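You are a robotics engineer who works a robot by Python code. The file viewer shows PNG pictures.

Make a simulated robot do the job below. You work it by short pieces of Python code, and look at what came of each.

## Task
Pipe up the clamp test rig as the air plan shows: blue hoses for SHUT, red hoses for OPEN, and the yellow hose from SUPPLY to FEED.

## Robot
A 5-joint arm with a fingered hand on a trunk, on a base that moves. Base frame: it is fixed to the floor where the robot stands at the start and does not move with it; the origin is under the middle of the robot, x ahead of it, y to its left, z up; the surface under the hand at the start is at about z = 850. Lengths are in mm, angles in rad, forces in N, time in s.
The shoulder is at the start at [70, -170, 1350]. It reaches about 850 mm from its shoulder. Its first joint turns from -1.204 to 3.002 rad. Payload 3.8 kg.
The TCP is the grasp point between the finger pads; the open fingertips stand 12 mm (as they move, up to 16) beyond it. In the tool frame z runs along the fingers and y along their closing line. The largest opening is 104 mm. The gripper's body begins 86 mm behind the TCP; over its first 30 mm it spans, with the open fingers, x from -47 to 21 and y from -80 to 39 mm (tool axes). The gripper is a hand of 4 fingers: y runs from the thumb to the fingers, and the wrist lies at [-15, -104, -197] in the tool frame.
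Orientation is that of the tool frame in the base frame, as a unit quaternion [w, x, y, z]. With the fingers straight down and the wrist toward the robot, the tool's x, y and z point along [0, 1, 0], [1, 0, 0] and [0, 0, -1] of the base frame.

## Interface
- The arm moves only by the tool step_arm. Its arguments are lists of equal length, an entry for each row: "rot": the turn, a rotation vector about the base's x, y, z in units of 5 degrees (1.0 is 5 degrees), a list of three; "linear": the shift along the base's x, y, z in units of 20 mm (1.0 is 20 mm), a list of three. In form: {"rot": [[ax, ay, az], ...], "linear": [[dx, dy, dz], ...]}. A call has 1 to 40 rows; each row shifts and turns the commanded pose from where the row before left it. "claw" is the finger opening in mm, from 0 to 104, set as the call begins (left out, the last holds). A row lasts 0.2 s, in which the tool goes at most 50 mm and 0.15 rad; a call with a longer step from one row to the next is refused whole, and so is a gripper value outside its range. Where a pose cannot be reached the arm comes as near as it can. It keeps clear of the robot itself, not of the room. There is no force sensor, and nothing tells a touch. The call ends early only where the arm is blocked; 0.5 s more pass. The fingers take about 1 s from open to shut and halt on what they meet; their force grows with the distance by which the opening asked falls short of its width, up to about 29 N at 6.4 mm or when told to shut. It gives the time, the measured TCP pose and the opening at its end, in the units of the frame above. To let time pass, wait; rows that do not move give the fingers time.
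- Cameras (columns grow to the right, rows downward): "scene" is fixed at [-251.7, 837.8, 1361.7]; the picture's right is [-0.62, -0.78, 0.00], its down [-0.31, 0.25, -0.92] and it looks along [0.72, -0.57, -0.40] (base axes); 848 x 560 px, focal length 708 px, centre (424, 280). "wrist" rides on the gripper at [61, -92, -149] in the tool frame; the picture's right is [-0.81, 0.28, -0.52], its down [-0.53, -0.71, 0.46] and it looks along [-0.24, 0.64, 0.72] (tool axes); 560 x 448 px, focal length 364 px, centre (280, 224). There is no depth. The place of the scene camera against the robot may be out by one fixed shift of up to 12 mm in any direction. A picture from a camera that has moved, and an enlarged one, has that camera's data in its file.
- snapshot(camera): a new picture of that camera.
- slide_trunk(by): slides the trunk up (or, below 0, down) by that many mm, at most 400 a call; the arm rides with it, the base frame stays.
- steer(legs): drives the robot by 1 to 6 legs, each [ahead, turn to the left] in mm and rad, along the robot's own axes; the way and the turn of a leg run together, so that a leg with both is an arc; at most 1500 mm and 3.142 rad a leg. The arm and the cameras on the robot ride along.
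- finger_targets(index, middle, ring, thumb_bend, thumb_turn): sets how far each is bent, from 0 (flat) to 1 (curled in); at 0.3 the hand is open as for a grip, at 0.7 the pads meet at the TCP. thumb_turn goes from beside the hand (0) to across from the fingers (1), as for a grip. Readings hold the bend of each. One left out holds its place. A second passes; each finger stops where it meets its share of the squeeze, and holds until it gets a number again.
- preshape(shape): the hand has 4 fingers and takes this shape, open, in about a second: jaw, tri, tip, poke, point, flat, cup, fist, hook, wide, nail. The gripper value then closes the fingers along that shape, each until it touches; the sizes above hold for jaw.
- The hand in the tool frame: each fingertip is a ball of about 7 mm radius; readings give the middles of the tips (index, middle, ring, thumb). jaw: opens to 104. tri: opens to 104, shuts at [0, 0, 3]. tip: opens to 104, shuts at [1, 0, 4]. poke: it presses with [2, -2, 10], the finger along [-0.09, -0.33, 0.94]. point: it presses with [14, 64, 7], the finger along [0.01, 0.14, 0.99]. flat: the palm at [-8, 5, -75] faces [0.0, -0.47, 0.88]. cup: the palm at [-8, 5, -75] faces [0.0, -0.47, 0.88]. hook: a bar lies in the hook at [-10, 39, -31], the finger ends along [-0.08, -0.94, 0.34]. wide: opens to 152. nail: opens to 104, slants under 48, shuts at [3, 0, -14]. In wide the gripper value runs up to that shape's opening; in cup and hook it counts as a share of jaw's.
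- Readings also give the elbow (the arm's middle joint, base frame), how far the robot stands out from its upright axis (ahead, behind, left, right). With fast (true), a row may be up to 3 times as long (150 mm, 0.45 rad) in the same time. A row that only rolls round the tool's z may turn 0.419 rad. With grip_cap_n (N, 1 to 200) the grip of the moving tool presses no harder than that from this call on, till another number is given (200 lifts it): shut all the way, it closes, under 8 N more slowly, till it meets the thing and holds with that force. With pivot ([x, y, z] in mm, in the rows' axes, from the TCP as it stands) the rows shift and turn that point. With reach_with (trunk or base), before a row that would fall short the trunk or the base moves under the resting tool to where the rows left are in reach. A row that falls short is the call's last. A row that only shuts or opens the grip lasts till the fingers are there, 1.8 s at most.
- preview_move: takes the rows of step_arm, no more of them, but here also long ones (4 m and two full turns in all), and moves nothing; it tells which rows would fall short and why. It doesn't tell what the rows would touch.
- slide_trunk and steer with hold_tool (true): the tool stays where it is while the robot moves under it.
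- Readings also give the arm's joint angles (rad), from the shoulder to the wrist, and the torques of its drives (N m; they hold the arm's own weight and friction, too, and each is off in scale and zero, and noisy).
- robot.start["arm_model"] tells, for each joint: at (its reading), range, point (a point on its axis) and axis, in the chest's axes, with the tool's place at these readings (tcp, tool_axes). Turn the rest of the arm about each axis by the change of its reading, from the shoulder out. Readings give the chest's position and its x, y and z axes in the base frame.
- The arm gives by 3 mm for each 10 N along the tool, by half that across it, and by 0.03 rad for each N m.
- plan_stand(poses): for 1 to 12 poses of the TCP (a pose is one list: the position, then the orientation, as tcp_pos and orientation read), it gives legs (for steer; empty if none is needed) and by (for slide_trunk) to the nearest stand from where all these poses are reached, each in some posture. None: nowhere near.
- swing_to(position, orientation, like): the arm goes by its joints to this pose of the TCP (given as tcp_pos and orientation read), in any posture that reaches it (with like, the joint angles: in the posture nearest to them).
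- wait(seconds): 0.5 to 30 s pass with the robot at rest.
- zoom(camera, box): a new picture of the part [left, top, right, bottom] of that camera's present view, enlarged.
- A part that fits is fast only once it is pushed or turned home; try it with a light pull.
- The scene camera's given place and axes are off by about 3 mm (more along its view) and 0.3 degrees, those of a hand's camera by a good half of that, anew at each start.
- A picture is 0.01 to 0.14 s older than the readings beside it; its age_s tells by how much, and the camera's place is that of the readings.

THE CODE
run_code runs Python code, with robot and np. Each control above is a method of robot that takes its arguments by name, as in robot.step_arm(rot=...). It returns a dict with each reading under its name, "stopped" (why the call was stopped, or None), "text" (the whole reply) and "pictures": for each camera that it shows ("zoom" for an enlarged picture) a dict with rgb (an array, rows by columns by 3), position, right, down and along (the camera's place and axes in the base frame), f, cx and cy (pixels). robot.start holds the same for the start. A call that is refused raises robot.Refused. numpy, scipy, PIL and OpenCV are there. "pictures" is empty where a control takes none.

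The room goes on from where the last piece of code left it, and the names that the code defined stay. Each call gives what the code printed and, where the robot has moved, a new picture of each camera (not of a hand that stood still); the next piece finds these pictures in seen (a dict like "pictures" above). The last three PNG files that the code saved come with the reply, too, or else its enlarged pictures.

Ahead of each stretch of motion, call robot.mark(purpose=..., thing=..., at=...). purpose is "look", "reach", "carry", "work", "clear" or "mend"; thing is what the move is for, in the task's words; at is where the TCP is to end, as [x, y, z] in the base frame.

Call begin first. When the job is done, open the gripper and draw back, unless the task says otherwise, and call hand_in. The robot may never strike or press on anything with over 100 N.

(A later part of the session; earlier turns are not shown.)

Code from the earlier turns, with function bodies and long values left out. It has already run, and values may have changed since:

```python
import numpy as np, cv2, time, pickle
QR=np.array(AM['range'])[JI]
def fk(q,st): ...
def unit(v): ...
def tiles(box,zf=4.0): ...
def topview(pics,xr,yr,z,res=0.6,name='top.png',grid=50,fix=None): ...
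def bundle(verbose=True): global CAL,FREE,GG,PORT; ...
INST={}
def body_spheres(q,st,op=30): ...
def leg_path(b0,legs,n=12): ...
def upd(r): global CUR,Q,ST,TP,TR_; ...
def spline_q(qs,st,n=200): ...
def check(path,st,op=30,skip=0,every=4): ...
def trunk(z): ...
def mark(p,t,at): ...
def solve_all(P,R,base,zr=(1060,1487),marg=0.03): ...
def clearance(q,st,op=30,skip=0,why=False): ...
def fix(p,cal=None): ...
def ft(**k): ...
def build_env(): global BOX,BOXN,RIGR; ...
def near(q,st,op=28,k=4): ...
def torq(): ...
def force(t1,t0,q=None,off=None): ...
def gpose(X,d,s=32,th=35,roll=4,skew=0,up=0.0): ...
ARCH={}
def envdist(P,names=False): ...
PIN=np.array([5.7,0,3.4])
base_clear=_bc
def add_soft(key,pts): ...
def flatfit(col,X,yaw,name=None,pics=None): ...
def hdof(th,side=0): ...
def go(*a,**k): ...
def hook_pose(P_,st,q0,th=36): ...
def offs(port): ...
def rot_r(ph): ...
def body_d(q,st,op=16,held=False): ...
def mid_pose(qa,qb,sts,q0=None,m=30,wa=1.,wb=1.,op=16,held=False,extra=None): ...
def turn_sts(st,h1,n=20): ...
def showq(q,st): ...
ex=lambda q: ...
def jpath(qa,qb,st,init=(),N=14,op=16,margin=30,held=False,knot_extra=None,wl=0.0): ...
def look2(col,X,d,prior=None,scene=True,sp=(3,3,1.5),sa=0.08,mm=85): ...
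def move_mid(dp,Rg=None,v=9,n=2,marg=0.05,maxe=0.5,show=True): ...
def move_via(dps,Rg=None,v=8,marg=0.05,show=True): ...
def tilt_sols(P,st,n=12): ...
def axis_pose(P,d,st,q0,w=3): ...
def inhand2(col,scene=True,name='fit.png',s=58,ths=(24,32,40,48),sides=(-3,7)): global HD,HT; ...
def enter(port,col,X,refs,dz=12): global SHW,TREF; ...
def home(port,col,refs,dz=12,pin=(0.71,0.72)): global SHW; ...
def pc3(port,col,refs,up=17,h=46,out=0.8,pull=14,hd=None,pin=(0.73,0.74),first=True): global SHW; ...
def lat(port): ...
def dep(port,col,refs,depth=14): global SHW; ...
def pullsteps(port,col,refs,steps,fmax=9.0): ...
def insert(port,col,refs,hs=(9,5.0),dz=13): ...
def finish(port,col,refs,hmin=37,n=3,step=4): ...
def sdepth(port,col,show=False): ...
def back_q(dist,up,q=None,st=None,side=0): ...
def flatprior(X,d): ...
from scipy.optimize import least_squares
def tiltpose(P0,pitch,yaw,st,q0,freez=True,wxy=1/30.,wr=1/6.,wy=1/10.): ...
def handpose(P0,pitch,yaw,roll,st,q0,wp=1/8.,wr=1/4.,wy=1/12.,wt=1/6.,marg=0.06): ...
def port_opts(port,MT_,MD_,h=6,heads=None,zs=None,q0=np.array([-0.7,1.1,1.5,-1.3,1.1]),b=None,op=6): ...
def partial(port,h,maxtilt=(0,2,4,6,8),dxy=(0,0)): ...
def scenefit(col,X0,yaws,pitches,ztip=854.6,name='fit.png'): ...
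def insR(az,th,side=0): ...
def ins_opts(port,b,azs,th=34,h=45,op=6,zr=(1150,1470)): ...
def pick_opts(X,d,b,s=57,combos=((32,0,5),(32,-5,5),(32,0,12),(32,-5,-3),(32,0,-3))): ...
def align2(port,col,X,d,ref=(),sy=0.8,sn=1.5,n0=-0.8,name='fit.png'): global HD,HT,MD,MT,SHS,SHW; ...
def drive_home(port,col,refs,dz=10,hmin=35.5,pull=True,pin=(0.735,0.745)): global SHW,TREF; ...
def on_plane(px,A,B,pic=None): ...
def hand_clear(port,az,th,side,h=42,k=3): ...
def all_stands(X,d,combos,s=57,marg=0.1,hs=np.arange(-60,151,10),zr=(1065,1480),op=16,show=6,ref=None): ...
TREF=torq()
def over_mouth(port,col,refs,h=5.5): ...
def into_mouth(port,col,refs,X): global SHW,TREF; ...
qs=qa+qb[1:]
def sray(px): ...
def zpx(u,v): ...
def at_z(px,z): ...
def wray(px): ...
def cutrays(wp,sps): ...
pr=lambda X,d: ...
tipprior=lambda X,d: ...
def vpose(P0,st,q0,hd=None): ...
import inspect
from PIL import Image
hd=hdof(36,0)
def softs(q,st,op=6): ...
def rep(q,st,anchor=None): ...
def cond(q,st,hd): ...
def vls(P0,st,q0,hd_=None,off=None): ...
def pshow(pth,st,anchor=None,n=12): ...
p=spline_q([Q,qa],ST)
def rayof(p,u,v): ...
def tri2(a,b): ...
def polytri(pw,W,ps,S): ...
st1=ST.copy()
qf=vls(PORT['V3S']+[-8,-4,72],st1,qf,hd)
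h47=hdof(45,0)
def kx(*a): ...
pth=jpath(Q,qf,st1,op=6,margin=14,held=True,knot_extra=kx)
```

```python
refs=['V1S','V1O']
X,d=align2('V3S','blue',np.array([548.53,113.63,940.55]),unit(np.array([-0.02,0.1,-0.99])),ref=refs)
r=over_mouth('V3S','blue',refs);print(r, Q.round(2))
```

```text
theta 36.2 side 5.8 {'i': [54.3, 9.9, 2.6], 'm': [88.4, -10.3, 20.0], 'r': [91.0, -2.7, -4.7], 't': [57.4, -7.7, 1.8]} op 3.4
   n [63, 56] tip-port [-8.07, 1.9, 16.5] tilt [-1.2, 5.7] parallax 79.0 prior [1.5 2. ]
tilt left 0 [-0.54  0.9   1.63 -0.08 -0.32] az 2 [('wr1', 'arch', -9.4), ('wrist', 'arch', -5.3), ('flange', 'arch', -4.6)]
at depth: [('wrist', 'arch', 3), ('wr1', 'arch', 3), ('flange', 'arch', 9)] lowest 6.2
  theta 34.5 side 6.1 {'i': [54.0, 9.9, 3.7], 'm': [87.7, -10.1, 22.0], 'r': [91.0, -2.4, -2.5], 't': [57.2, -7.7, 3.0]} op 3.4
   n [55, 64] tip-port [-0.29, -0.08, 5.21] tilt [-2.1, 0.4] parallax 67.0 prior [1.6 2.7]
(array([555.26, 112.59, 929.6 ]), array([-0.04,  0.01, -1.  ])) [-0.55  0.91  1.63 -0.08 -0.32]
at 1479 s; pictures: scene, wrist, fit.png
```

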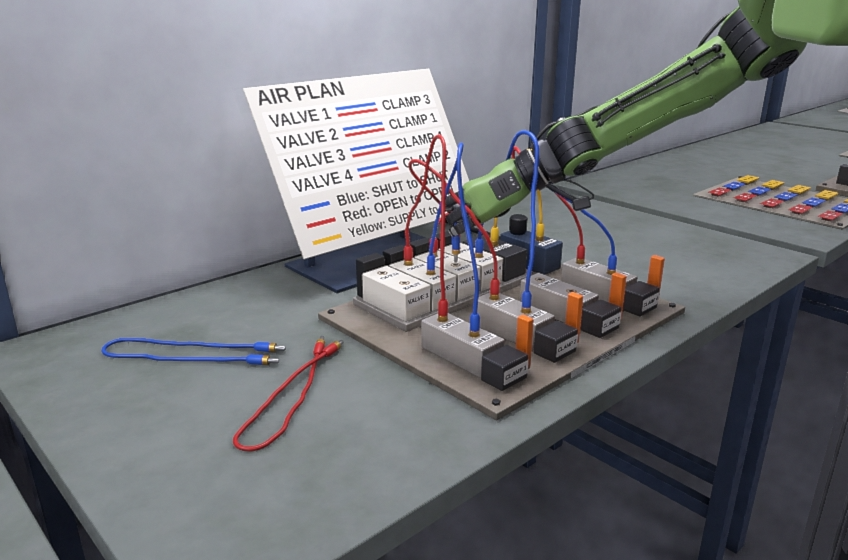

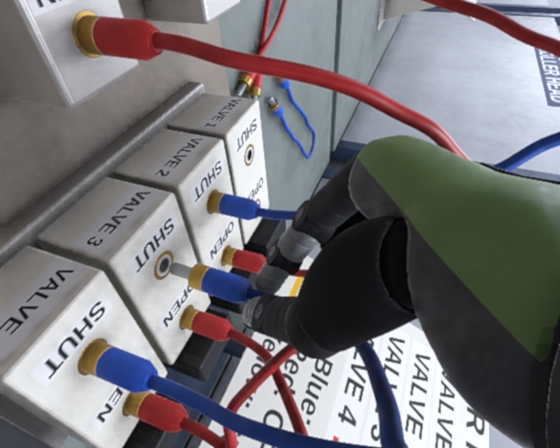

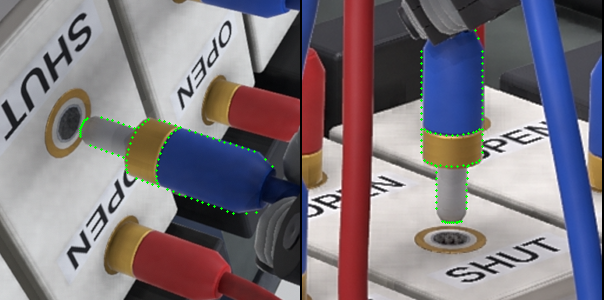

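```python
ok=into_mouth('V3S','blue',refs,r[0]);print(ok)
if ok: print('HOME',drive_home('V3S','blue',refs,dz=10,hmin=35))
```

```text
t 1479.8 az 0 op 3.3 clear -9
wpin ['V1S'] [0.1 0.1 0.4] res 0.01
seat n [49, 47] tip-port [-0.3, 0.2, -2.9] top leans [2.2, 0.4]
  theta 33.8 side 5.4 {'i': [53.0, 7.9, 1.3], 'm': [86.3, -12.6, 20.0], 'r': [89.9, -4.9, -4.5], 't': [56.0, -9.7, 0.6]} op 3.3
  out/left/up  mid [1.0, -0.4, 51.6] index [-0.0, 8.3, 50.1] thumb [2.0, -9.2, 53.1] az 0 op 3.3 [('wr1', 'arch', -8.5), ('wrist', 'arch', -6.1)]
True
{'index': 0.735, 'thumb_bend': 0.745, 'thumb_turn': 0.965} t 1480.6 fingers op 3.3 bend [0.68, 0.86, 0.77, 0.7, 0.99] [[5.8, 9.3, 3.7], [-8.6, -14.4, -29.7], [-25.8, -7.1, -11.8], [5.0, -7.9, 2.8]] 
   pinch op 3.3 apart 17.2
t 1481.8 stopped None tcp [556.8, 115.6, 975.4] op 3.0 st [-70.2, 137.6, 0.838, 1470.7] q [-0.51, 0.86, 1.61, -0.1, -0.36] model-meas [-2.4, -0.7, -0.5] 0.16
wpin ['V1S'] [-0.4  0.8  1.3] res 0.02
>>> F [-3.1 -3.  10.5] offs [ 0.3  3.8 46. ]
t 1482.6 tcp [556.2, 112.2, 974.3] op 3.0 torq [-1.85  9.42  1.16 -0.14  0.32] F [-2.9 -2.1 12. ]
wpin ['V1S'] [-0.8  0.5  0. ] res 0.01
>>> F [-2.9 -2.1 12. ] offs [-0.7  0.1 43.6] op 3.0
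t 1483.2 stopped None tcp [554.2, 114.0, 972.0] op 3.0 st [-69.4, 138.2, 0.838, 1467.5] q [-0.52, 0.86, 1.6, -0.09, -0.35] model-meas [-0.0, -0.6, -1.2] 0.17
wpin ['V1S'] [0.2 0.2 0.8] res 0.01
>>> F [-3.2 -2.7 15.3] offs [-1.4  2.2 42.1] op 3.0
t 1483.8 stopped None tcp [554.9, 112.6, 968.4] op 3.2 st [-68.7, 137.1, 0.838, 1463.9] q [-0.52, 0.86, 1.6, -0.09, -0.35] model-meas [-0.0, -0.4, -1.2] 0.17
wpin ['V1S'] [-1.2  1.1  0.6] res 0.02
>>> F [-1.9 -1.5 13.1] offs [-2.1  1.7 38.3] op 3.2
t 1484.7 stopped None tcp [555.0, 116.3, 966.7] op 1.9 st [-69.9, 139.2, 0.838, 1459.0] q [-0.52, 0.86, 1.61, -0.09, -0.35] model-meas [-1.7, -0.7, -3.6] 0.13
wpin ['V1S'] [-0.2  0.3  0.4] res 0.01
>>> F [-5.  -1.7 16.9] offs [ 0.2  2.3 38.2] op 1.9
wpin ['V1S'] [-0.2  0.3  0.4] res 0.01
seat n [31, 29] tip-port [-0.0, 0.2, -14.7] top leans [1.1, 0.1]
  theta 34.8 side 5.4 {'i': [50.8, 9.2, 1.4], 'm': [85.3, -7.4, 21.2], 'r': [85.9, -0.9, -1.9], 't': [55.1, -5.2, -0.2]} op 1.9
>>> DEPTH 14.7
  out/left/up  mid [0.2, 2.3, 38.2] index [-1.1, 9.5, 36.1] thumb [1.6, -4.8, 40.3] az 1 op 1.9 [('wr1', 'arch', 1.1), ('wrist', 'arch', 2.5)]
t 1485.5 stopped None tcp [554.6, 111.9, 970.9] op 2.3 st [-67.5, 139.4, 0.838, 1470.1] q [-0.52, 0.86, 1.6, -0.09, -0.35] model-meas [-0.1, 0.2, -0.2] 0.08
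>>> PULL [-3.   1.5 -2. ] op 2.3
t 1486.1 stopped None tcp [555.1, 112.4, 972.0] op 2.0 st [-65.7, 139.7, 0.838, 1471.2] q [-0.53, 0.87, 1.61, -0.09, -0.34] model-meas [0.6, -0.4, 1.1] 0.11
>>> PULL [  1.2   6.6 -11.8] op 2.0
wpin ['V1S'] [-1.6  1.3  0.5] res 0.02
seat n [33, 35] tip-port [-0.0, 0.6, -14.4] top leans [1.0, -2.1]
  theta 35.9 side 7.8 {'i': [54.4, 10.3, 4.1], 'm': [91.0, -7.0, 22.1], 'r': [91.4, -0.5, -1.6], 't': [58.8, -6.7, 1.8]} op 2.0
>>> DEPTH 14.4
HOME True
at 1486 s; pictures: scene, wrist, 3416_zoom.png, 3417_zoom.png, 3418_zoom.png
```

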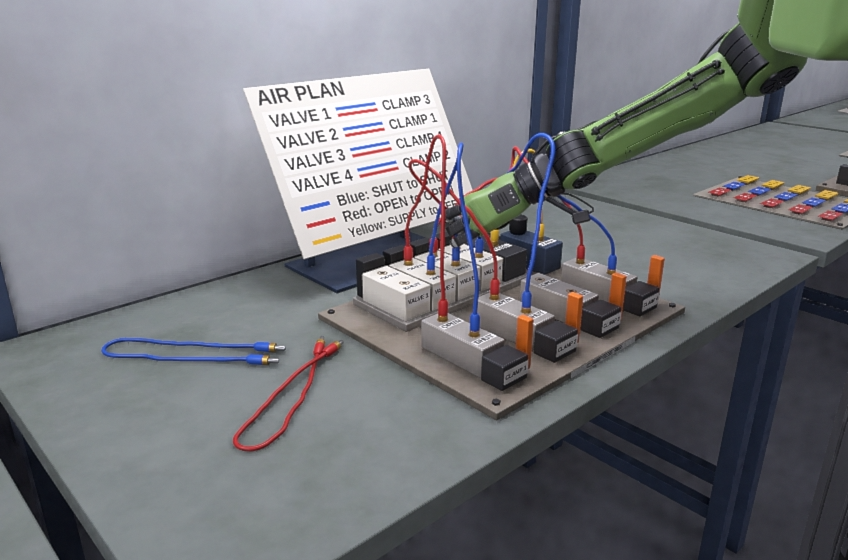

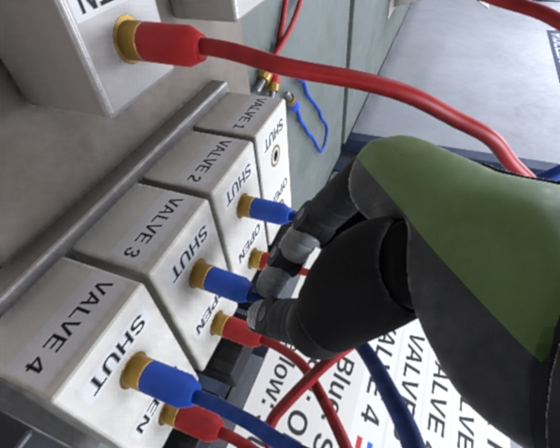

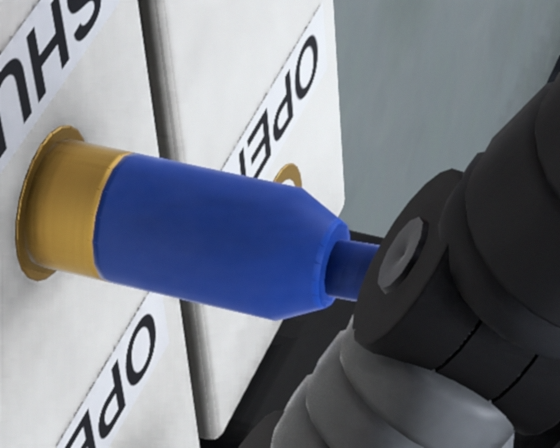

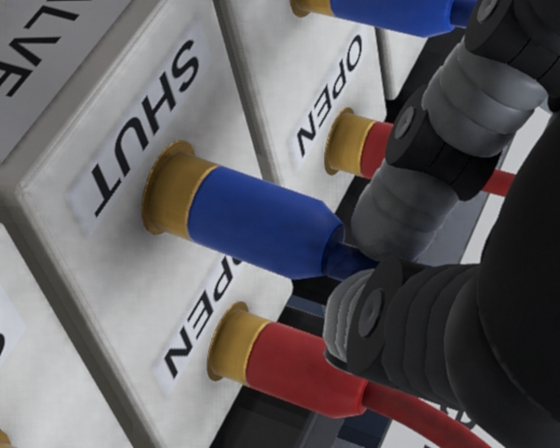

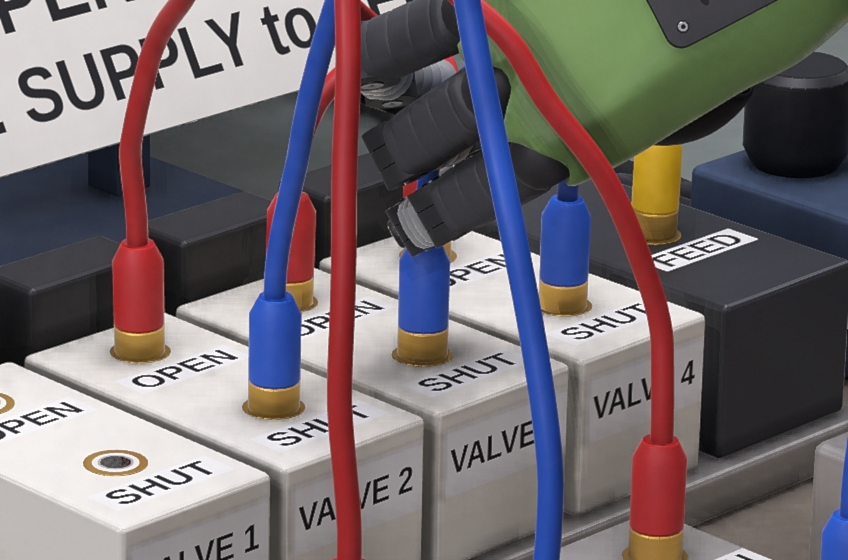

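```python
mark('work','blue hose plug in VALVE 3 SHUT, press flush',PORT['V3S']+[0,0,38])
trunk(ST[3]-10.5);print(force(torq(),TREF)[0],offs('V3S').round(1));print(dep('V3S','blue',refs,15))
```

```text
t 1487.0 stopped None tcp [555.3, 113.8, 966.2] op 1.7 st [-68.5, 138.9, 0.837, 1462.8] q [-0.52, 0.86, 1.6, -0.09, -0.36] model-meas [-0.7, 0.2, -0.7] 0.08
[-5.1 -2.  16. ] [-1.8  0.3 37.3]
wpin ['V1S'] [0.1 0.3 0.9] res 0.01
seat n [33, 30] tip-port [-0.3, 0.4, -14.5] top leans [1.7, -0.8]
  theta 34.3 side 6.5 {'i': [50.2, 8.5, 1.9], 'm': [85.1, -8.6, 21.4], 'r': [86.0, -1.0, -3.2], 't': [54.4, -9.0, 0.8]} op 1.7
14.511421015322298
at 1487 s; pictures: scene, wrist, 3422_zoom.png, 3423_zoom.png, 3424_zoom.png
```

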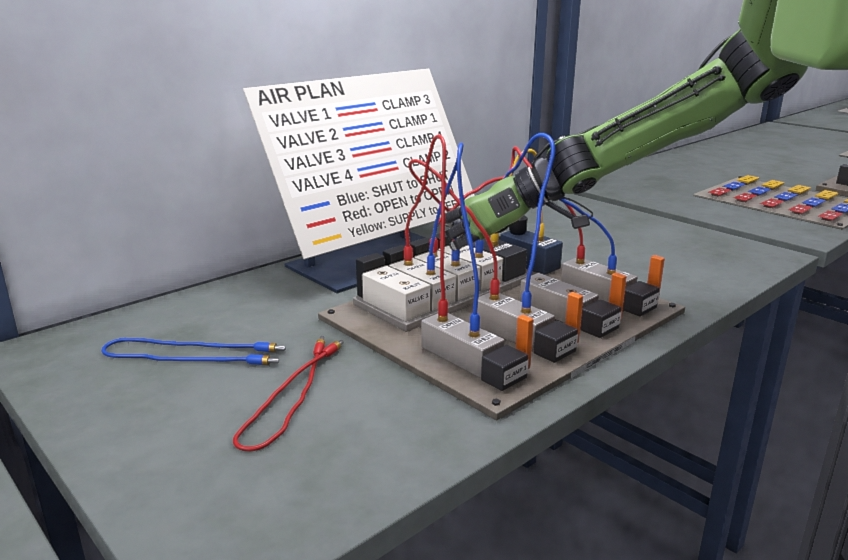

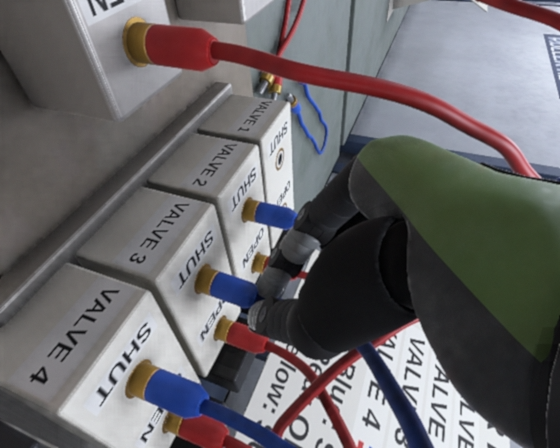

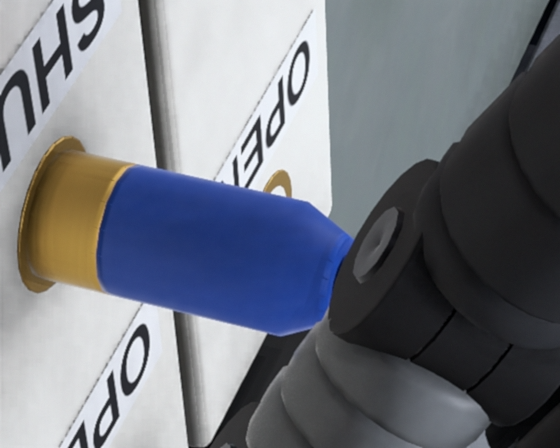

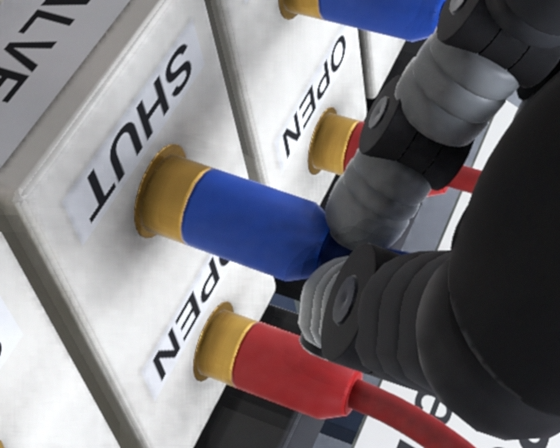

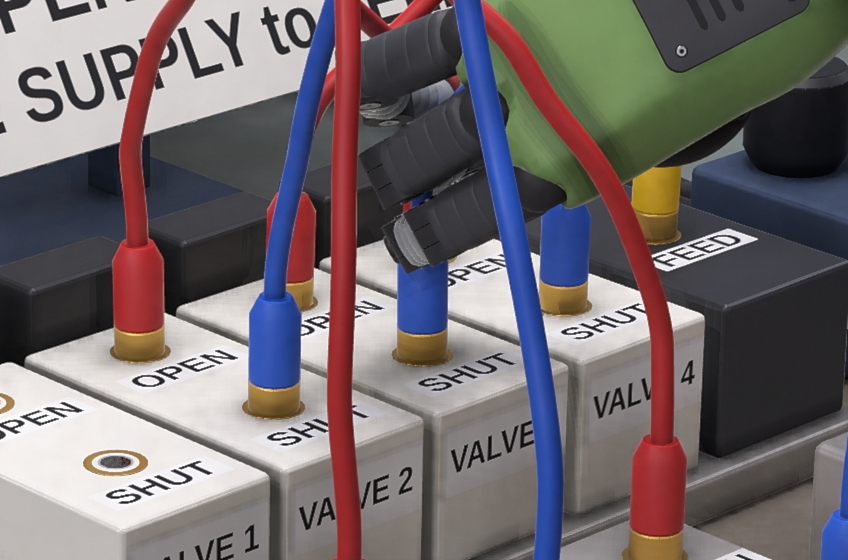

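```python
INST.add('V3S');build_env()
mark('clear','blue hose plug in VALVE 3 SHUT',PORT['V3S']+[-45,-12,65])
qs=back_q(42,20,side=-8);p=spline_q(qs,ST)
for q in qs: print(q.round(2),showq(q,ST),[(n[0],n[1],round(n[2])) for n in near(q,ST,16,12) if n[1]!='arch'][:2],softs(q,ST,16))
ft(index=.635,thumb_bend=.65,ring=.55)
go(p,v=10,w=0.05,acc=4,v1=3,quiet=True)
```

```text
Traceback (most recent call last):
  File "code824", line 1, in <module>
    INST.add('V3S');build_env()
    ^^^^^^^^
AttributeError: 'dict' object has no attribute 'add'
at 1487 s; pictures: none, as the robot has not moved
```

```python
print(INST);INST['V3S']=INST['C4S'];build_env()
mark('clear','blue hose plug in VALVE 3 SHUT',PORT['V3S']+[-45,-12,65])
qs=back_q(42,20,side=-8);p=spline_q(qs,ST);okk=True
for q in qs:
    nn=[(n[0],n[1],round(n[2])) for n in near(q,ST,16,12) if n[1] not in('arch','plugV3S')][:2];print(q.round(2),showq(q,ST),nn,softs(q,ST,16))
    okk&=all(n[2]>3 for n in nn)
if okk and np.abs(qs[-1]-Q).max()<0.5:
    ft(index=.635,thumb_bend=.65,ring=.55)
    go(p,v=10,w=0.05,acc=4,v1=3,quiet=True)
```

```text
{'V4S': 'blue', 'C2S': 'blue', 'C2O': 'red', 'V4O': 'red', 'FEED': 'yellow', 'SUP': 'yellow', 'V3O': 'red', 'C4O': 'red', 'V2S': 'blue', 'C1S': 'blue', 'V2O': 'red', 'C1O': 'red', 'C4S': 'blue'}
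[-0.52  0.86  1.6  -0.09 -0.36] ([554, 113, 959], 'plug', (157, -88), 'z', (0, -36)) [] {'a': [(2, 'wr1'), (3, 'wrist')]}
[-0.58  0.91  1.67 -0.13 -0.3 ] ([540, 111, 966], 'plug', (-173, -86), 'z', (1, -38)) [] {'a': [(-5, 'wr1'), (2, 'wrist')], 'r': [(1, 'imcp')]}
[-0.63  0.97  1.74 -0.19 -0.24] ([526, 108, 972], 'plug', (-160, -84), 'z', (0, -40)) [] {'a': [(-12, 'wr1'), (-7, 'flange')], 'r': [(1, 'imcp')]}
[-0.69  1.03  1.82 -0.27 -0.19] ([512, 105, 979], 'plug', (-150, -81), 'z', (-2, -42)) [] {'a': [(-21, 'flange'), (-18, 'wr1')], 'r': [(2, 'iprox')]}
{'index': 0.635, 'thumb_bend': 0.65, 'ring': 0.55} t 1488.1 fingers op 16.8 bend [0.63, 0.86, 0.55, 0.64, 0.99] [[5.8, 15.6, 3.2], [-8.4, -14.1, -29.6], [-28.0, 26.0, -0.2], [4.1, -15.6, 2.9]]
at 1490 s; pictures: scene, wrist
```

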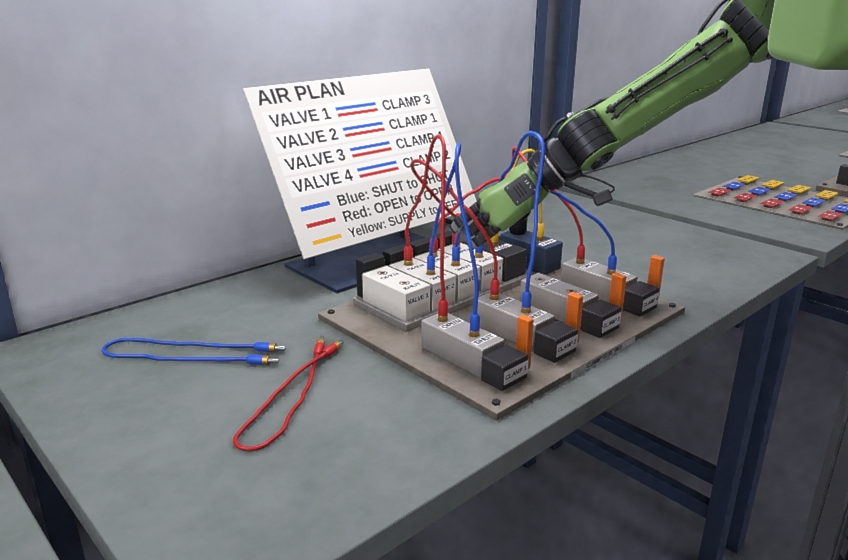

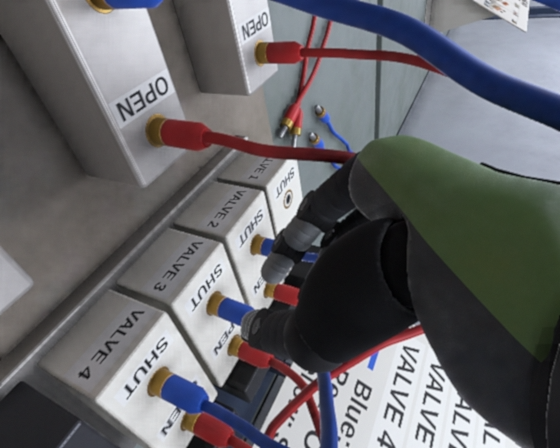

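```python
z=robot.zoom(camera='scene',box=[430,110,660,290]);Image.fromarray(z['pictures']['zoom']['rgb']).save('z1.png')
add_soft('b',[[556,113,972],[552,103,1010],[540,70,1050],[515,20,1075],[480,-30,1085],[440,-70,1060],[410,-88,1010],[397,-93,956]])
for pt in ARCH['b'][::max(1,len(ARCH['b'])//8)]:
    p=seen['scene'];v=pt-np.array(p['position']);print(pt.round(),(p['cx']+p['f']*(v@p['right'])/(v@p['along'])).round(),(p['cy']+p['f']*(v@p['down'])/(v@p['along'])).round())
print(np.linalg.norm(np.diff(ARCH['b'],axis=0),axis=1).sum())
```

```text
[556. 113. 972.] 465.0 236.0
[ 550.   98. 1017.] 475.0 209.0
[ 538.   67. 1052.] 495.0 186.0
[ 519.   27. 1071.] 522.0 173.0
[ 493.  -12. 1081.] 552.0 166.0
[ 463.  -47. 1075.] 580.0 170.0
[ 434.  -74. 1050.] 604.0 186.0
[ 410.  -88. 1010.] 619.0 212.0
[399. -92. 964.] 623.0 240.0
393.5602749885633
at 1490 s; pictures: z1.png
```

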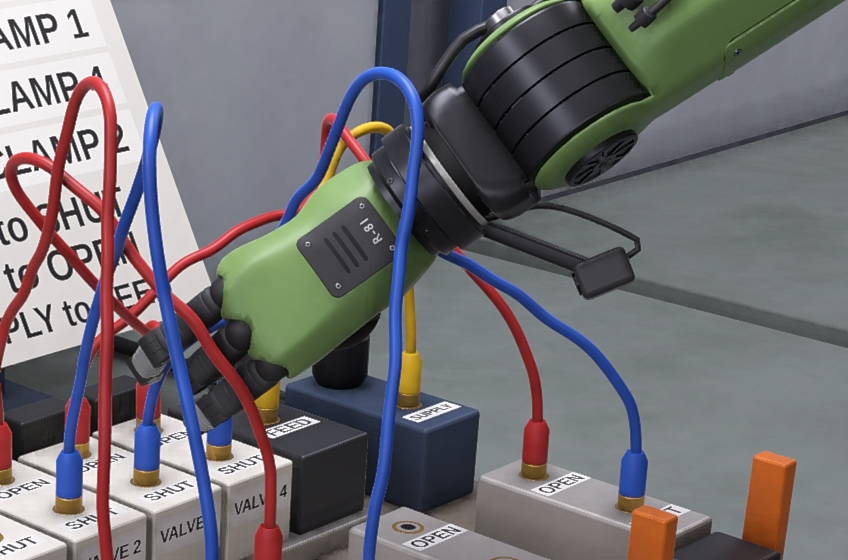

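```python
z=robot.zoom(camera='scene',box=[230,310,370,400]);Image.fromarray(z['pictures']['zoom']['rgb']).save('z1.png')
topview(tiles([80,290,400,470],4.0),(280,680),(280,680),855,0.5,'top.png',fix=fix)
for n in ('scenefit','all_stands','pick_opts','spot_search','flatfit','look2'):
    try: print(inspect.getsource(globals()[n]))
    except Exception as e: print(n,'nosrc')
```

```text
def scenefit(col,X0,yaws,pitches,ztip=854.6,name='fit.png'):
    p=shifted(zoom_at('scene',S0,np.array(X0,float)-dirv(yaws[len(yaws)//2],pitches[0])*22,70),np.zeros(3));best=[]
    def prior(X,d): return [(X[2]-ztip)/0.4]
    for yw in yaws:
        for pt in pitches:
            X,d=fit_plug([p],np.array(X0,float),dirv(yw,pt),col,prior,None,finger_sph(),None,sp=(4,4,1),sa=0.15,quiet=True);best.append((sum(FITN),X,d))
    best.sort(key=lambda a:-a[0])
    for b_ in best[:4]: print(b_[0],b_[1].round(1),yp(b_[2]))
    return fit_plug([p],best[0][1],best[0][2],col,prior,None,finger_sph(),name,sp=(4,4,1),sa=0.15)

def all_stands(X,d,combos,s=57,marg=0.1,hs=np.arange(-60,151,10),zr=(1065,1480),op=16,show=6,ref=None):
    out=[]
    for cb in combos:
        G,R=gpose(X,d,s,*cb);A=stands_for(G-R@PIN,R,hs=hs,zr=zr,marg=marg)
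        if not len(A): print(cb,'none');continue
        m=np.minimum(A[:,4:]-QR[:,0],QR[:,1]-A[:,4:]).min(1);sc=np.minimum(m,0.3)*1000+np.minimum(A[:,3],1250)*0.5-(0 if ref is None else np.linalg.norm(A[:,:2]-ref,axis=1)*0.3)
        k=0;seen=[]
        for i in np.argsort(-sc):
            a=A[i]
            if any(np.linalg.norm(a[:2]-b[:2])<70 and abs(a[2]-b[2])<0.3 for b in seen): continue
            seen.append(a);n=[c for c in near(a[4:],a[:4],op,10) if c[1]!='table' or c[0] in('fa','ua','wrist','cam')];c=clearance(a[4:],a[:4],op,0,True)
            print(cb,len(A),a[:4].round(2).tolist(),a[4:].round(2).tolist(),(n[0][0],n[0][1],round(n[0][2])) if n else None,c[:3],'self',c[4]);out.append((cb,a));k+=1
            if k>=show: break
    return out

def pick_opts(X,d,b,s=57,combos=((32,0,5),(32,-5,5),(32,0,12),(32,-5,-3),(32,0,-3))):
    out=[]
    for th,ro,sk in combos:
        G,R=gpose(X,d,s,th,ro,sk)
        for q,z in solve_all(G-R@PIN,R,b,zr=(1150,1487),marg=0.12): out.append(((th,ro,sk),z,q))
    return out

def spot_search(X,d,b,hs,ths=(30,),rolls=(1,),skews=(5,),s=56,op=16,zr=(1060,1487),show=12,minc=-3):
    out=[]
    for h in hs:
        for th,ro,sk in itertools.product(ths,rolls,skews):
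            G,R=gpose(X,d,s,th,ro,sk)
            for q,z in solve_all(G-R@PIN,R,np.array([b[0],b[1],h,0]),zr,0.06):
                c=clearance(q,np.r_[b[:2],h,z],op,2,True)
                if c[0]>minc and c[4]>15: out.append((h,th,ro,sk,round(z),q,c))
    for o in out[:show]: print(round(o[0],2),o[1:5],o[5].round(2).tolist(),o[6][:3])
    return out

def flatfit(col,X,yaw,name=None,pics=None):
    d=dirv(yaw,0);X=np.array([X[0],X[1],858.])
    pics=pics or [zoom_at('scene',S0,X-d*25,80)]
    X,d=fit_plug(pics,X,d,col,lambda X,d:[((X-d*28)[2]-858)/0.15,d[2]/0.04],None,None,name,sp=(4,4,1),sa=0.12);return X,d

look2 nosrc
at 1490 s; pictures: z1.png, top.png
```

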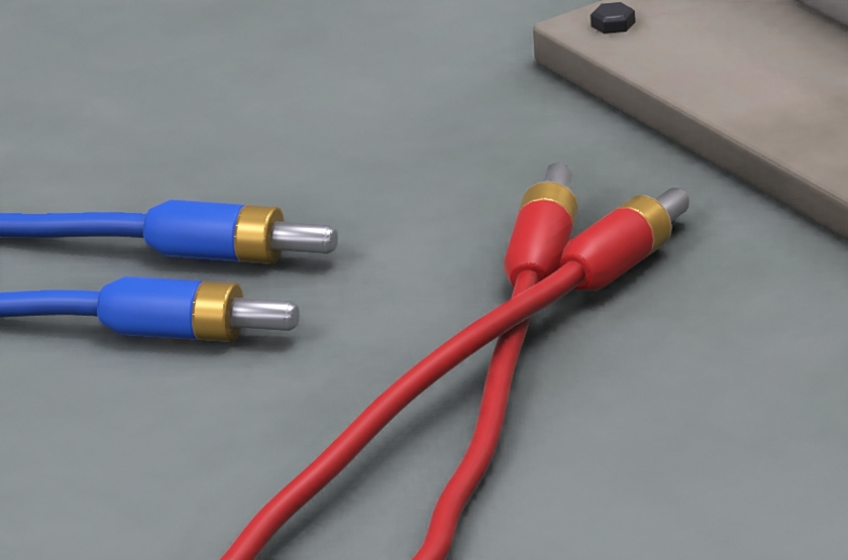

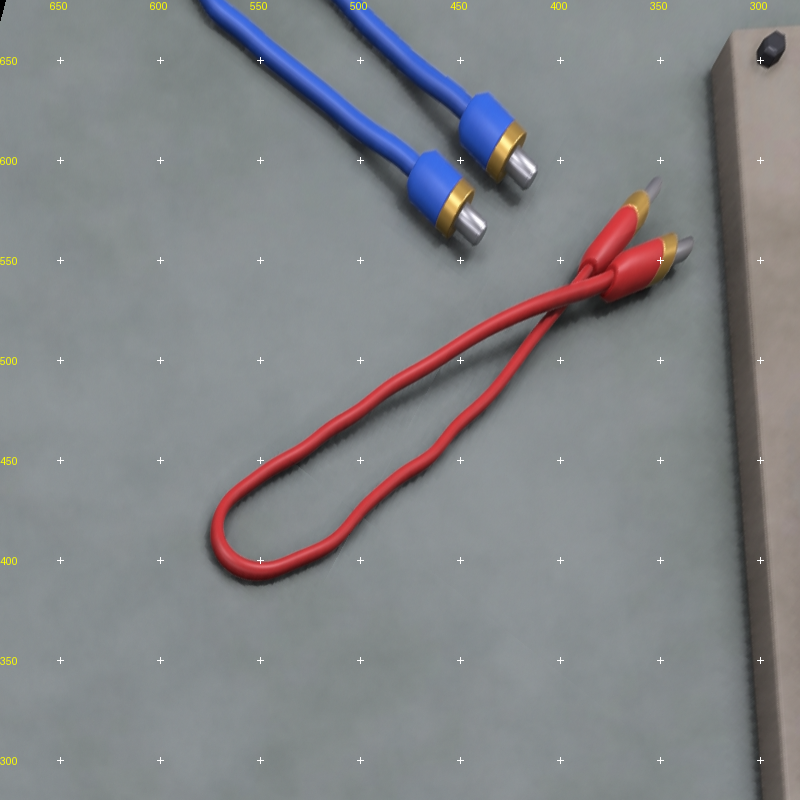

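```python
XP,dP=scenefit('red',(558,335,856),(-80,-70,-60),(-10,-5,0),ztip=856)
XE1,dE1=flatfit('blue',(560,440),-138);XE2,dE2=flatfit('blue',(588,414),-138)
XP2,dP2=flatfit('red',(590,352),-42)
print('P upper');oP=all_stands(XP,dP,[(30,0,5),(30,-10,5),(30,-20,5)],show=5,ref=np.array([-63,374]))
print('E1');oE=all_stands(XE1,dE1,[(30,0,5),(30,-10,5)],show=4,ref=np.array([-63,374]))
```

```text
62 [554.7 337.2 855.9] (-65, -3)
60 [554.7 337.2 855.9] (-65, -3)
60 [554.7 337.2 855.9] (-65, -3)
60 [554.7 337.2 855.9] (-65, -3)
fit n [59] err 0.11 tip [554.7, 337.2, 855.9] yaw -64.7 pitch -2.8
fit n [72] err 0.04 tip [557.3, 441.6, 858.0] yaw -135.6 pitch 0.0
fit n [72] err 0.05 tip [585.1, 416.5, 858.0] yaw -136.7 pitch 0.0
fit n [47] err 0.08 tip [577.2, 358.2, 860.7] yaw -39.7 pitch 5.6
P upper
(30, 0, 5) 5 [58.86, 293.37, 0.87, 1448.0] [0.66, 0.14, 0.35, -1.79, -2.6] None (-2.3, 'rtip', 'table') self 99
(30, -10, 5) 55 [-40.19, 329.78, 0.87, 1427.79] [0.71, 0.29, 0.35, -1.68, -2.68] None (-2.0, 'itip', 'table') self 123
(30, -10, 5) 55 [28.11, 307.83, 0.87, 1472.41] [0.56, 0.18, 0.5, -1.68, -2.57] None (-2.1, 'itip', 'table') self 94
(30, -10, 5) 55 [-21.5, 471.78, 0.7, 1446.23] [0.41, 0.32, 0.8, -1.8, -2.81] None (-2.0, 'itip', 'table') self 103
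(30, -10, 5) 55 [-125.75, 395.47, 0.87, 1350.13] [0.81, 0.48, 0.35, -1.77, -2.87] None (-2.0, 'itip', 'table') self 159
(30, -20, 5) 209 [-57.92, 331.77, 0.87, 1461.79] [0.66, 0.29, 0.35, -1.47, -2.62] None (-4.6, 'itip', 'table') self 118
(30, -20, 5) 209 [-16.74, 447.41, 0.7, 1466.25] [0.31, 0.28, 0.95, -1.69, -2.7] None (-4.6, 'itip', 'table') self 93
(30, -20, 5) 209 [10.98, 309.38, 0.87, 1473.72] [0.41, 0.2, 0.8, -1.68, -2.51] None (-4.6, 'itip', 'table') self 85
(30, -20, 5) 209 [-13.35, 133.03, 1.05, 1375.12] [0.86, 0.2, 0.35, -1.69, -2.39] None (-4.6, 'itip', 'table') self 131
(30, -20, 5) 209 [68.64, 164.84, 1.05, 1479.26] [0.66, 0.11, 0.35, -1.5, -2.3] None (-4.6, 'itip', 'table') self 96
E1
(30, 0, 5) 103 [62.84, 252.72, 1.22, 1071.56] [-0.89, 2.14, 1.15, 1.45, 1.59] ('ua', 'arch', 7) (-4.6, 'rtip', 'table') self 225
(30, 0, 5) 103 [73.46, 176.64, 1.4, 1078.79] [-0.89, 2.04, 1.05, 1.46, 1.65] ('ua', 'arch', -21) (-21.2, 'ua', 'arch') self 234
(30, 0, 5) 103 [52.34, 342.14, 1.05, 1081.39] [-0.94, 2.22, 1.2, 1.46, 1.47] None (-4.6, 'rtip', 'table') self 218
(30, 0, 5) 103 [94.52, 103.06, 1.57, 1088.57] [-0.89, 1.94, 0.95, 1.46, 1.71] ('ua', 'arch', -38) (-38.3, 'ua', 'arch') self 241
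(30, -10, 5) 48 [61.39, 304.91, 1.05, 1100.17] [-0.99, 2.37, 1.25, 1.31, 1.57] None (-3.0, 'rtip', 'table') self 205
(30, -10, 5) 48 [64.99, 227.94, 1.22, 1098.44] [-0.99, 2.27, 1.15, 1.34, 1.66] ('ua', 'arch', 14) (-3.0, 'rtip', 'table') self 214
(30, -10, 5) 48 [58.39, 392.1, 0.87, 1119.0] [-1.04, 2.46, 1.3, 1.28, 1.45] None (-3.0, 'rtip', 'table') self 199
(30, -10, 5) 48 [79.33, 152.0, 1.4, 1098.49] [-0.99, 2.18, 1.05, 1.36, 1.73] ('ua', 'arch', -15) (-14.8, 'ua', 'arch') self 223
at 1490 s; pictures: fit.png
```

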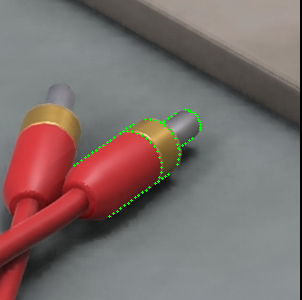

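```python
def feas(P,R,b,zr=(1100,1484),marg=0.08): return solve_all(P-R@PIN,R,np.r_[b,0],zr,marg)
for x,y in ((-63,300),(-63,340),(-63,380),(-63,420),(-30,340),(-30,400)):
  for h in (0.75,0.85,0.95,1.05,1.15):
    b=(x,y,h);pk=[];vi=[]
    for ro in (0,-5,-10,-15):
        G,R=gpose(XP,dP,57,30,ro,5)
        for q,z in feas(G,R,b): pk.append((ro,round(z)))
    for az in (-50,-65,-80,-95,-110):
        for q,z in feas(PORT['V1O']+[0,0,56],insR(az,35),b): vi.append((az,round(z),round(q[4],1)))
    print(b,round(float(base_clear(*b))),pk[:2],vi)
```

```text
(-63, 300, 0.75) 175 [] [(-50, 1244, np.float64(0.1))]
(-63, 300, 0.85) 166 [] [(-50, 1288, np.float64(0.6)), (-65, 1235, np.float64(0.3))]
(-63, 300, 0.95) 160 [] [(-50, 1336, np.float64(1.2)), (-65, 1311, np.float64(0.7))]
(-63, 300, 1.05) 157 [] [(-65, 1362, np.float64(0.9)), (-80, 1348, np.float64(0.8))]
(-63, 300, 1.15) 156 [] [(-65, 1400, np.float64(1.1)), (-80, 1407, np.float64(0.9)), (-95, 1405, np.float64(0.9))]
(-63, 340, 0.75) 157 [] [(-50, 1279, np.float64(0.5)), (-65, 1218, np.float64(0.2))]
(-63, 340, 0.85) 161 [(-10, 1392), (-15, 1425)] [(-65, 1295, np.float64(0.6))]
(-63, 340, 0.95) 158 [] [(-65, 1347, np.float64(0.9)), (-80, 1326, np.float64(0.7))]
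(-63, 340, 1.05) 155 [] [(-65, 1385, np.float64(1.1)), (-80, 1387, np.float64(0.9)), (-95, 1377, np.float64(0.8))]
(-63, 340, 1.15) 145 [] [(-65, 1414, np.float64(1.3)), (-80, 1432, np.float64(1.0)), (-95, 1442, np.float64(0.9)), (-110, 1442, np.float64(0.9))]
(-63, 380, 0.75) 130 [] [(-65, 1280, np.float64(0.5))]
(-63, 380, 0.85) 131 [(-5, 1395), (-10, 1428)] [(-65, 1332, np.float64(0.8)), (-80, 1303, np.float64(0.6))]
(-63, 380, 0.95) 128 [] [(-65, 1372, np.float64(1.1)), (-80, 1367, np.float64(0.8)), (-95, 1347, np.float64(0.7))]
(-63, 380, 1.05) 120 [] [(-65, 1401, np.float64(1.3)), (-80, 1414, np.float64(1.0)), (-95, 1417, np.float64(0.9)), (-110, 1409, np.float64(0.9))]
(-63, 380, 1.15) 108 [] [(-80, 1451, np.float64(1.1)), (-95, 1469, np.float64(1.0)), (-110, 1476, np.float64(1.0))]
(-63, 420, 0.75) 102 [(-10, 1387), (-15, 1429)] [(-65, 1317, np.float64(0.7)), (-80, 1279, np.float64(0.5))]
(-63, 420, 0.85) 101 [(0, 1388), (-5, 1420)] [(-65, 1358, np.float64(1.1)), (-80, 1347, np.float64(0.7)), (-95, 1316, np.float64(0.6))]
(-63, 420, 0.95) 95 [] [(-65, 1390, np.float64(1.3)), (-80, 1396, np.float64(0.9)), (-95, 1391, np.float64(0.8)), (-110, 1373, np.float64(0.8))]
(-63, 420, 1.05) 85 [] [(-80, 1433, np.float64(1.1)), (-95, 1446, np.float64(0.9)), (-110, 1447, np.float64(0.9))]
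(-63, 420, 1.15) 72 [] [(-80, 1462, np.float64(1.2))]
(-30, 340, 0.75) 133 [] [(-50, 1274, np.float64(0.7)), (-65, 1221, np.float64(0.3))]
(-30, 340, 0.85) 131 [(-5, 1405), (-10, 1436)] [(-65, 1294, np.float64(0.7))]
(-30, 340, 0.95) 125 [] [(-65, 1344, np.float64(1.0)), (-80, 1328, np.float64(0.8))]
(-30, 340, 1.05) 122 [] [(-65, 1381, np.float64(1.2)), (-80, 1385, np.float64(0.9)), (-95, 1384, np.float64(0.9))]
(-30, 340, 1.15) 121 [] [(-65, 1409, np.float64(1.4)), (-80, 1429, np.float64(1.1)), (-95, 1446, np.float64(1.0)), (-110, 1459, np.float64(1.0))]
(-30, 400, 0.75) 92 [(-15, 1426)] [(-65, 1302, np.float64(0.7)), (-80, 1258, np.float64(0.5))]
(-30, 400, 0.85) 94 [(0, 1421), (-5, 1449)] [(-65, 1347, np.float64(1.1)), (-80, 1332, np.float64(0.8))]
(-30, 400, 0.95) 92 [] [(-65, 1382, np.float64(1.3)), (-80, 1384, np.float64(1.0)), (-95, 1380, np.float64(0.8))]
(-30, 400, 1.05) 86 [] [(-80, 1422, np.float64(1.1)), (-95, 1437, np.float64(1.0)), (-110, 1447, np.float64(1.0))]
(-30, 400, 1.15) 77 [] [(-80, 1453, np.float64(1.2)), (-95, 1483, np.float64(1.1))]
at 1490 s; pictures: none, as the robot has not moved
```

```python
for port in ('C3O','C3S'):
  print(port,[(az,hand_clear(port,az,35,3,h=45)) for az in (-45,-30,-15,0,15,30,45)])
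for x,y in ((-63,140),(-63,220),(-63,300),(-63,374)):
  for h in (0.2,0.35,0.5,0.65,0.8,0.95):
    b=(x,y,h);o=[]
    for port in ('C3O','C3S'):
      o.append([(az,round(z)) for az in (-40,-25,-10,5,20,35) for q,z in feas(PORT[port]+[0,0,56],insR(az,35),b)])
    print(b,o)
```

```text
C3O [(-45, (42, [('a', 6, np.int64(21))])), (-30, (42, [])), (-15, (42, [])), (0, (42, [])), (15, (32, [])), (30, (32, [('b', 0, np.int64(23))])), (45, (42, [('b', -16, np.int64(23))]))]
C3S [(-45, (21, [])), (-30, (17, [])), (-15, (17, [])), (0, (21, [])), (15, (24, [])), (30, (29, [])), (45, (22, []))]
(-63, 140, 0.2) [[(5, 1113), (20, 1127)], [(20, 1241), (35, 1227)]]
(-63, 140, 0.35) [[(-25, 1396), (5, 1281), (20, 1286), (35, 1267)], [(-10, 1338), (5, 1340), (20, 1338), (35, 1324)]]
(-63, 140, 0.5) [[(-10, 1455), (5, 1398), (20, 1377), (35, 1353)], [(5, 1440), (20, 1411), (35, 1389)]]
(-63, 140, 0.65) [[(20, 1451), (35, 1415)], [(20, 1476), (35, 1440)]]
(-63, 140, 0.8) [[(35, 1467)], []]
(-63, 140, 0.95) [[], []]
(-63, 220, 0.2) [[(-40, 1291), (-10, 1242), (5, 1264), (20, 1252), (35, 1210)], [(-25, 1335), (-10, 1333), (5, 1335), (20, 1323), (35, 1297)]]
(-63, 220, 0.35) [[(-10, 1389), (5, 1370), (20, 1348), (35, 1316)], [(-10, 1456), (5, 1418), (20, 1393), (35, 1367)]]
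(-63, 220, 0.5) [[(5, 1456), (20, 1418), (35, 1382)], [(20, 1451), (35, 1417)]]
(-63, 220, 0.65) [[(20, 1476), (35, 1432)], [(35, 1457)]]
(-63, 220, 0.8) [[(35, 1471)], []]
(-63, 220, 0.95) [[], []]
(-63, 300, 0.2) [[(-25, 1343), (-10, 1341), (5, 1326), (20, 1295), (35, 1247)], [(-25, 1458), (-10, 1410), (5, 1385), (20, 1357), (35, 1322)]]
(-63, 300, 0.35) [[(-10, 1447), (5, 1409), (20, 1373), (35, 1330)], [(5, 1452), (20, 1415), (35, 1379)]]
(-63, 300, 0.5) [[(5, 1478), (20, 1430), (35, 1384)], [(20, 1463), (35, 1420)]]
(-63, 300, 0.65) [[(20, 1476), (35, 1423)], [(35, 1452)]]
(-63, 300, 0.8) [[(35, 1451)], [(35, 1476)]]
(-63, 300, 0.95) [[(35, 1466)], []]
(-63, 374, 0.2) [[(-25, 1408), (-10, 1378), (5, 1345), (20, 1301), (35, 1240)], [(-10, 1438), (5, 1401), (20, 1361), (35, 1317)]]
(-63, 374, 0.35) [[(-10, 1464), (5, 1417), (20, 1369), (35, 1315)], [(5, 1459), (20, 1412), (35, 1367)]]
(-63, 374, 0.5) [[(5, 1473), (20, 1417), (35, 1361)], [(20, 1452), (35, 1401)]]
(-63, 374, 0.65) [[(20, 1452), (35, 1390)], [(20, 1481), (35, 1423)]]
(-63, 374, 0.8) [[(20, 1468), (35, 1402)], [(35, 1434)]]
(-63, 374, 0.95) [[(35, 1384)], [(35, 1426)]]
at 1490 s; pictures: none, as the robot has not moved
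```

```python
BT=np.array([-66,400,0.85])
for ro in (0,-3,-6,-9):
    G,R=gpose(XP,dP,57,30,ro,5);print(ro,[(q.round(2).tolist(),round(z)) for q,z in feas(G,R,BT)])
G,R=gpose(XP,dP,57,30,-5,5);qpick,zpick=feas(G,R,BT)[0]
dv=BT[:2]-ST[:2];hh=np.arctan2(dv[1],dv[0]);legs=[[0,hh-ST[2]],[np.linalg.norm(dv),0],[0,BT[2]-hh]]
bp=leg_path(ST[:3],legs);print(np.round(legs,2),min(float(base_clear(*b[:3])) for b in bp))
sts=[np.r_[b[:3],ST[3]] for b in bp]
add_soft('b',[[556,113,972],[552,103,1020],[535,70,1085],[505,20,1125],[470,-25,1125],[435,-65,1075],[408,-88,1010],[397,-93,956]])
qm=mid_pose(Q,qpick,sts[::2],m=45,op=16);print(qm)
qm=qm[0] if isinstance(qm,tuple) else qm
for s in (sts[0],sts[len(sts)//3],sts[2*len(sts)//3],sts[-1]): print(s.round(2),showq(qm,s),near(qm,s,16,1))
```

```text
0 []
-3 [([0.72, 0.39, 0.37, -1.81, -2.85], 1392)]
-6 [([0.73, 0.38, 0.29, -1.7, -2.82], 1412)]
-9 [([0.73, 0.38, 0.22, -1.59, -2.79], 1430)]
[[  0.     0.73]
 [261.7    0.  ]
 [  0.    -0.72]] -3.5085579688438884
(array([ 0.19,  0.88,  1.3 , -1.14, -1.48]), np.float64(3.584975546042939))
[ -67.3   138.3     0.84 1462.9 ] ([756, -6, 1130], 'plug', (-91, -24), 'z', (-38, -2)) [('fa', 'arch', 46.8)]
[ -67.3   138.3     1.57 1462.9 ] ([643, 579, 1130], 'plug', (-49, -24), 'z', (4, -2)) [('fa', 'arch', 99.4)]
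[ -66.    400.      1.57 1462.9 ] ([645, 840, 1130], 'plug', (-49, -24), 'z', (4, -2)) [('imcp', 'table', 240.4)]
[ -66.    400.      0.85 1462.9 ] ([759, 266, 1130], 'plug', (-90, -24), 'z', (-37, -2)) [('itip', 'sign', 46.8)]
at 1490 s; pictures: none, as the robot has not moved
```

```python
def legs_to(b0,b1,L2s=(60,100,140,180),show=True):
    best=[]
    for L2 in L2s:
        def res(x):
            e=leg_path(b0,[[0,x[0]],[x[1],0],[L2,x[2]]],3)[-1];return np.r_[e[:2]-b1[:2],(e[2]-b1[2])*300]
        dv=b1[:2]-b0[:2];h=np.arctan2(dv[1],dv[0])
        x=least_squares(res,[h-b0[2],np.linalg.norm(dv)-L2,b1[2]-h]).x;lg=[[0,x[0]],[x[1],0],[L2,x[2]]]
        c=min(float(base_clear(*b[:3])) for b in leg_path(b0,lg));best.append((c,lg))
        if show: print(np.round(lg,2).tolist(),round(c))
    return best
LL=legs_to(ST[:3],BT)
def travel(qa,qb,sts,m=45,ymax=690,xmax=680,zmin=1000,wa=1,wb=1,q0=None,op=16):
    def res(q):
        o=[(q-qa)*wa*[1,1,1,.6,.3],(q-qb)*wb*[1,1,1,.6,.3]]
        for s in sts:
            P,r=body_spheres(q,s,op);dd=envdist(P)-r
            o.append([max(0,m-dd.min())/8,max(0,(P[:,1]+r).max()-ymax)/15,max(0,(P[:,0]+r).max()-xmax)/15,max(0,zmin-(P[:,2]-r).min())/15])
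        o.append([max(0,60-clearance(q,sts[0],op,0,True)[4])/10]);return np.concatenate(o)
    s=least_squares(res,np.clip((qa+qb)/2 if q0 is None else q0,QR[:,0]+.11,QR[:,1]-.11),bounds=(QR[:,0]+.1,QR[:,1]-.1),max_nfev=60);return s.x,s.cost
lg=LL[1][1];sts=[np.r_[b[:3],ST[3]] for b in leg_path(ST[:3],lg)]
for q0 in (None,np.array([-0.8,1.2,2.2,-0.5,-1.]),np.array([-0.3,0.5,2.2,0,-1.5])):
    qm,c=travel(Q,qpick,sts[::3]+[sts[-1]],q0=q0);print(qm.round(2),round(c,2))
    for s in (sts[0],sts[len(sts)//3],sts[2*len(sts)//3],sts[-1]): print('   ',s.round(2),showq(qm,s),near(qm,s,16,1))
```

```text
[[0.0, 0.82], [206.95, 0.0], [60.0, -0.8]] 35
[[0.0, 0.89], [170.71, 0.0], [100.0, -0.87]] 66
[[0.0, 0.97], [134.59, 0.0], [140.0, -0.95]] 91
[[0.0, 1.06], [98.48, 0.0], [180.0, -1.05]] 110
[-0.73  1.46  1.7  -1.9  -0.69] 4.58
    [ -67.3   138.3     0.84 1462.9 ] ([598, -182, 1274], 'plug', (-114, 8), 'z', (-62, 40)) [('wrist', 'arch', 40.3)]
    [ -67.3   138.3     1.72 1462.9 ] ([602, 451, 1274], 'plug', (-63, 8), 'z', (-11, 40)) [('cam', 'arch', 203.1)]
    [ -93.17  307.03    1.72 1462.9 ] ([576, 620, 1274], 'plug', (-63, 8), 'z', (-11, 40)) [('fa', 'arch', 310.9)]
    [ -66.    400.      0.85 1462.9 ] ([604, 88, 1274], 'plug', (-113, 8), 'z', (-61, 40)) [('flange', 'arch', 44.7)]
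[-0.83  0.5   2.25 -0.44 -1.24] 3.81
    [ -67.3   138.3     0.84 1462.9 ] ([342, 185, 1013], 'plug', (-41, -72), 'z', (15, -25)) [('itip', 'arch', 44.4)]
    [ -67.3   138.3     1.72 1462.9 ] ([155, 485, 1013], 'plug', (10, -72), 'z', (65, -25)) [('fa', 'arch', 113.3)]
    [ -93.17  307.03    1.72 1462.9 ] ([130, 654, 1013], 'plug', (10, -72), 'z', (65, -25)) [('fa', 'arch', 143.7)]
    [ -66.    400.      0.85 1462.9 ] ([343, 452, 1013], 'plug', (-40, -72), 'z', (15, -25)) [('cam', 'arch', 144.3)]
[-0.53  0.69  2.02  1.06 -2.1 ] 4.29
    [ -67.3   138.3     0.84 1462.9 ] ([323, 249, 1314], 'plug', (37, 20), 'z', (72, 73)) [('wrist', 'arch', 45.9)]
    [ -67.3   138.3     1.72 1462.9 ] ([94, 511, 1314], 'plug', (88, 20), 'z', (123, 73)) [('fa', 'arch', 96.0)]
    [ -93.17  307.03    1.72 1462.9 ] ([68, 680, 1314], 'plug', (88, 20), 'z', (123, 73)) [('fa', 'arch', 135.5)]
    [ -66.    400.      0.85 1462.9 ] ([323, 516, 1314], 'plug', (38, 20), 'z', (73, 73)) [('fa', 'arch', 100.6)]
at 1490 s; pictures: none, as the robot has not moved
```

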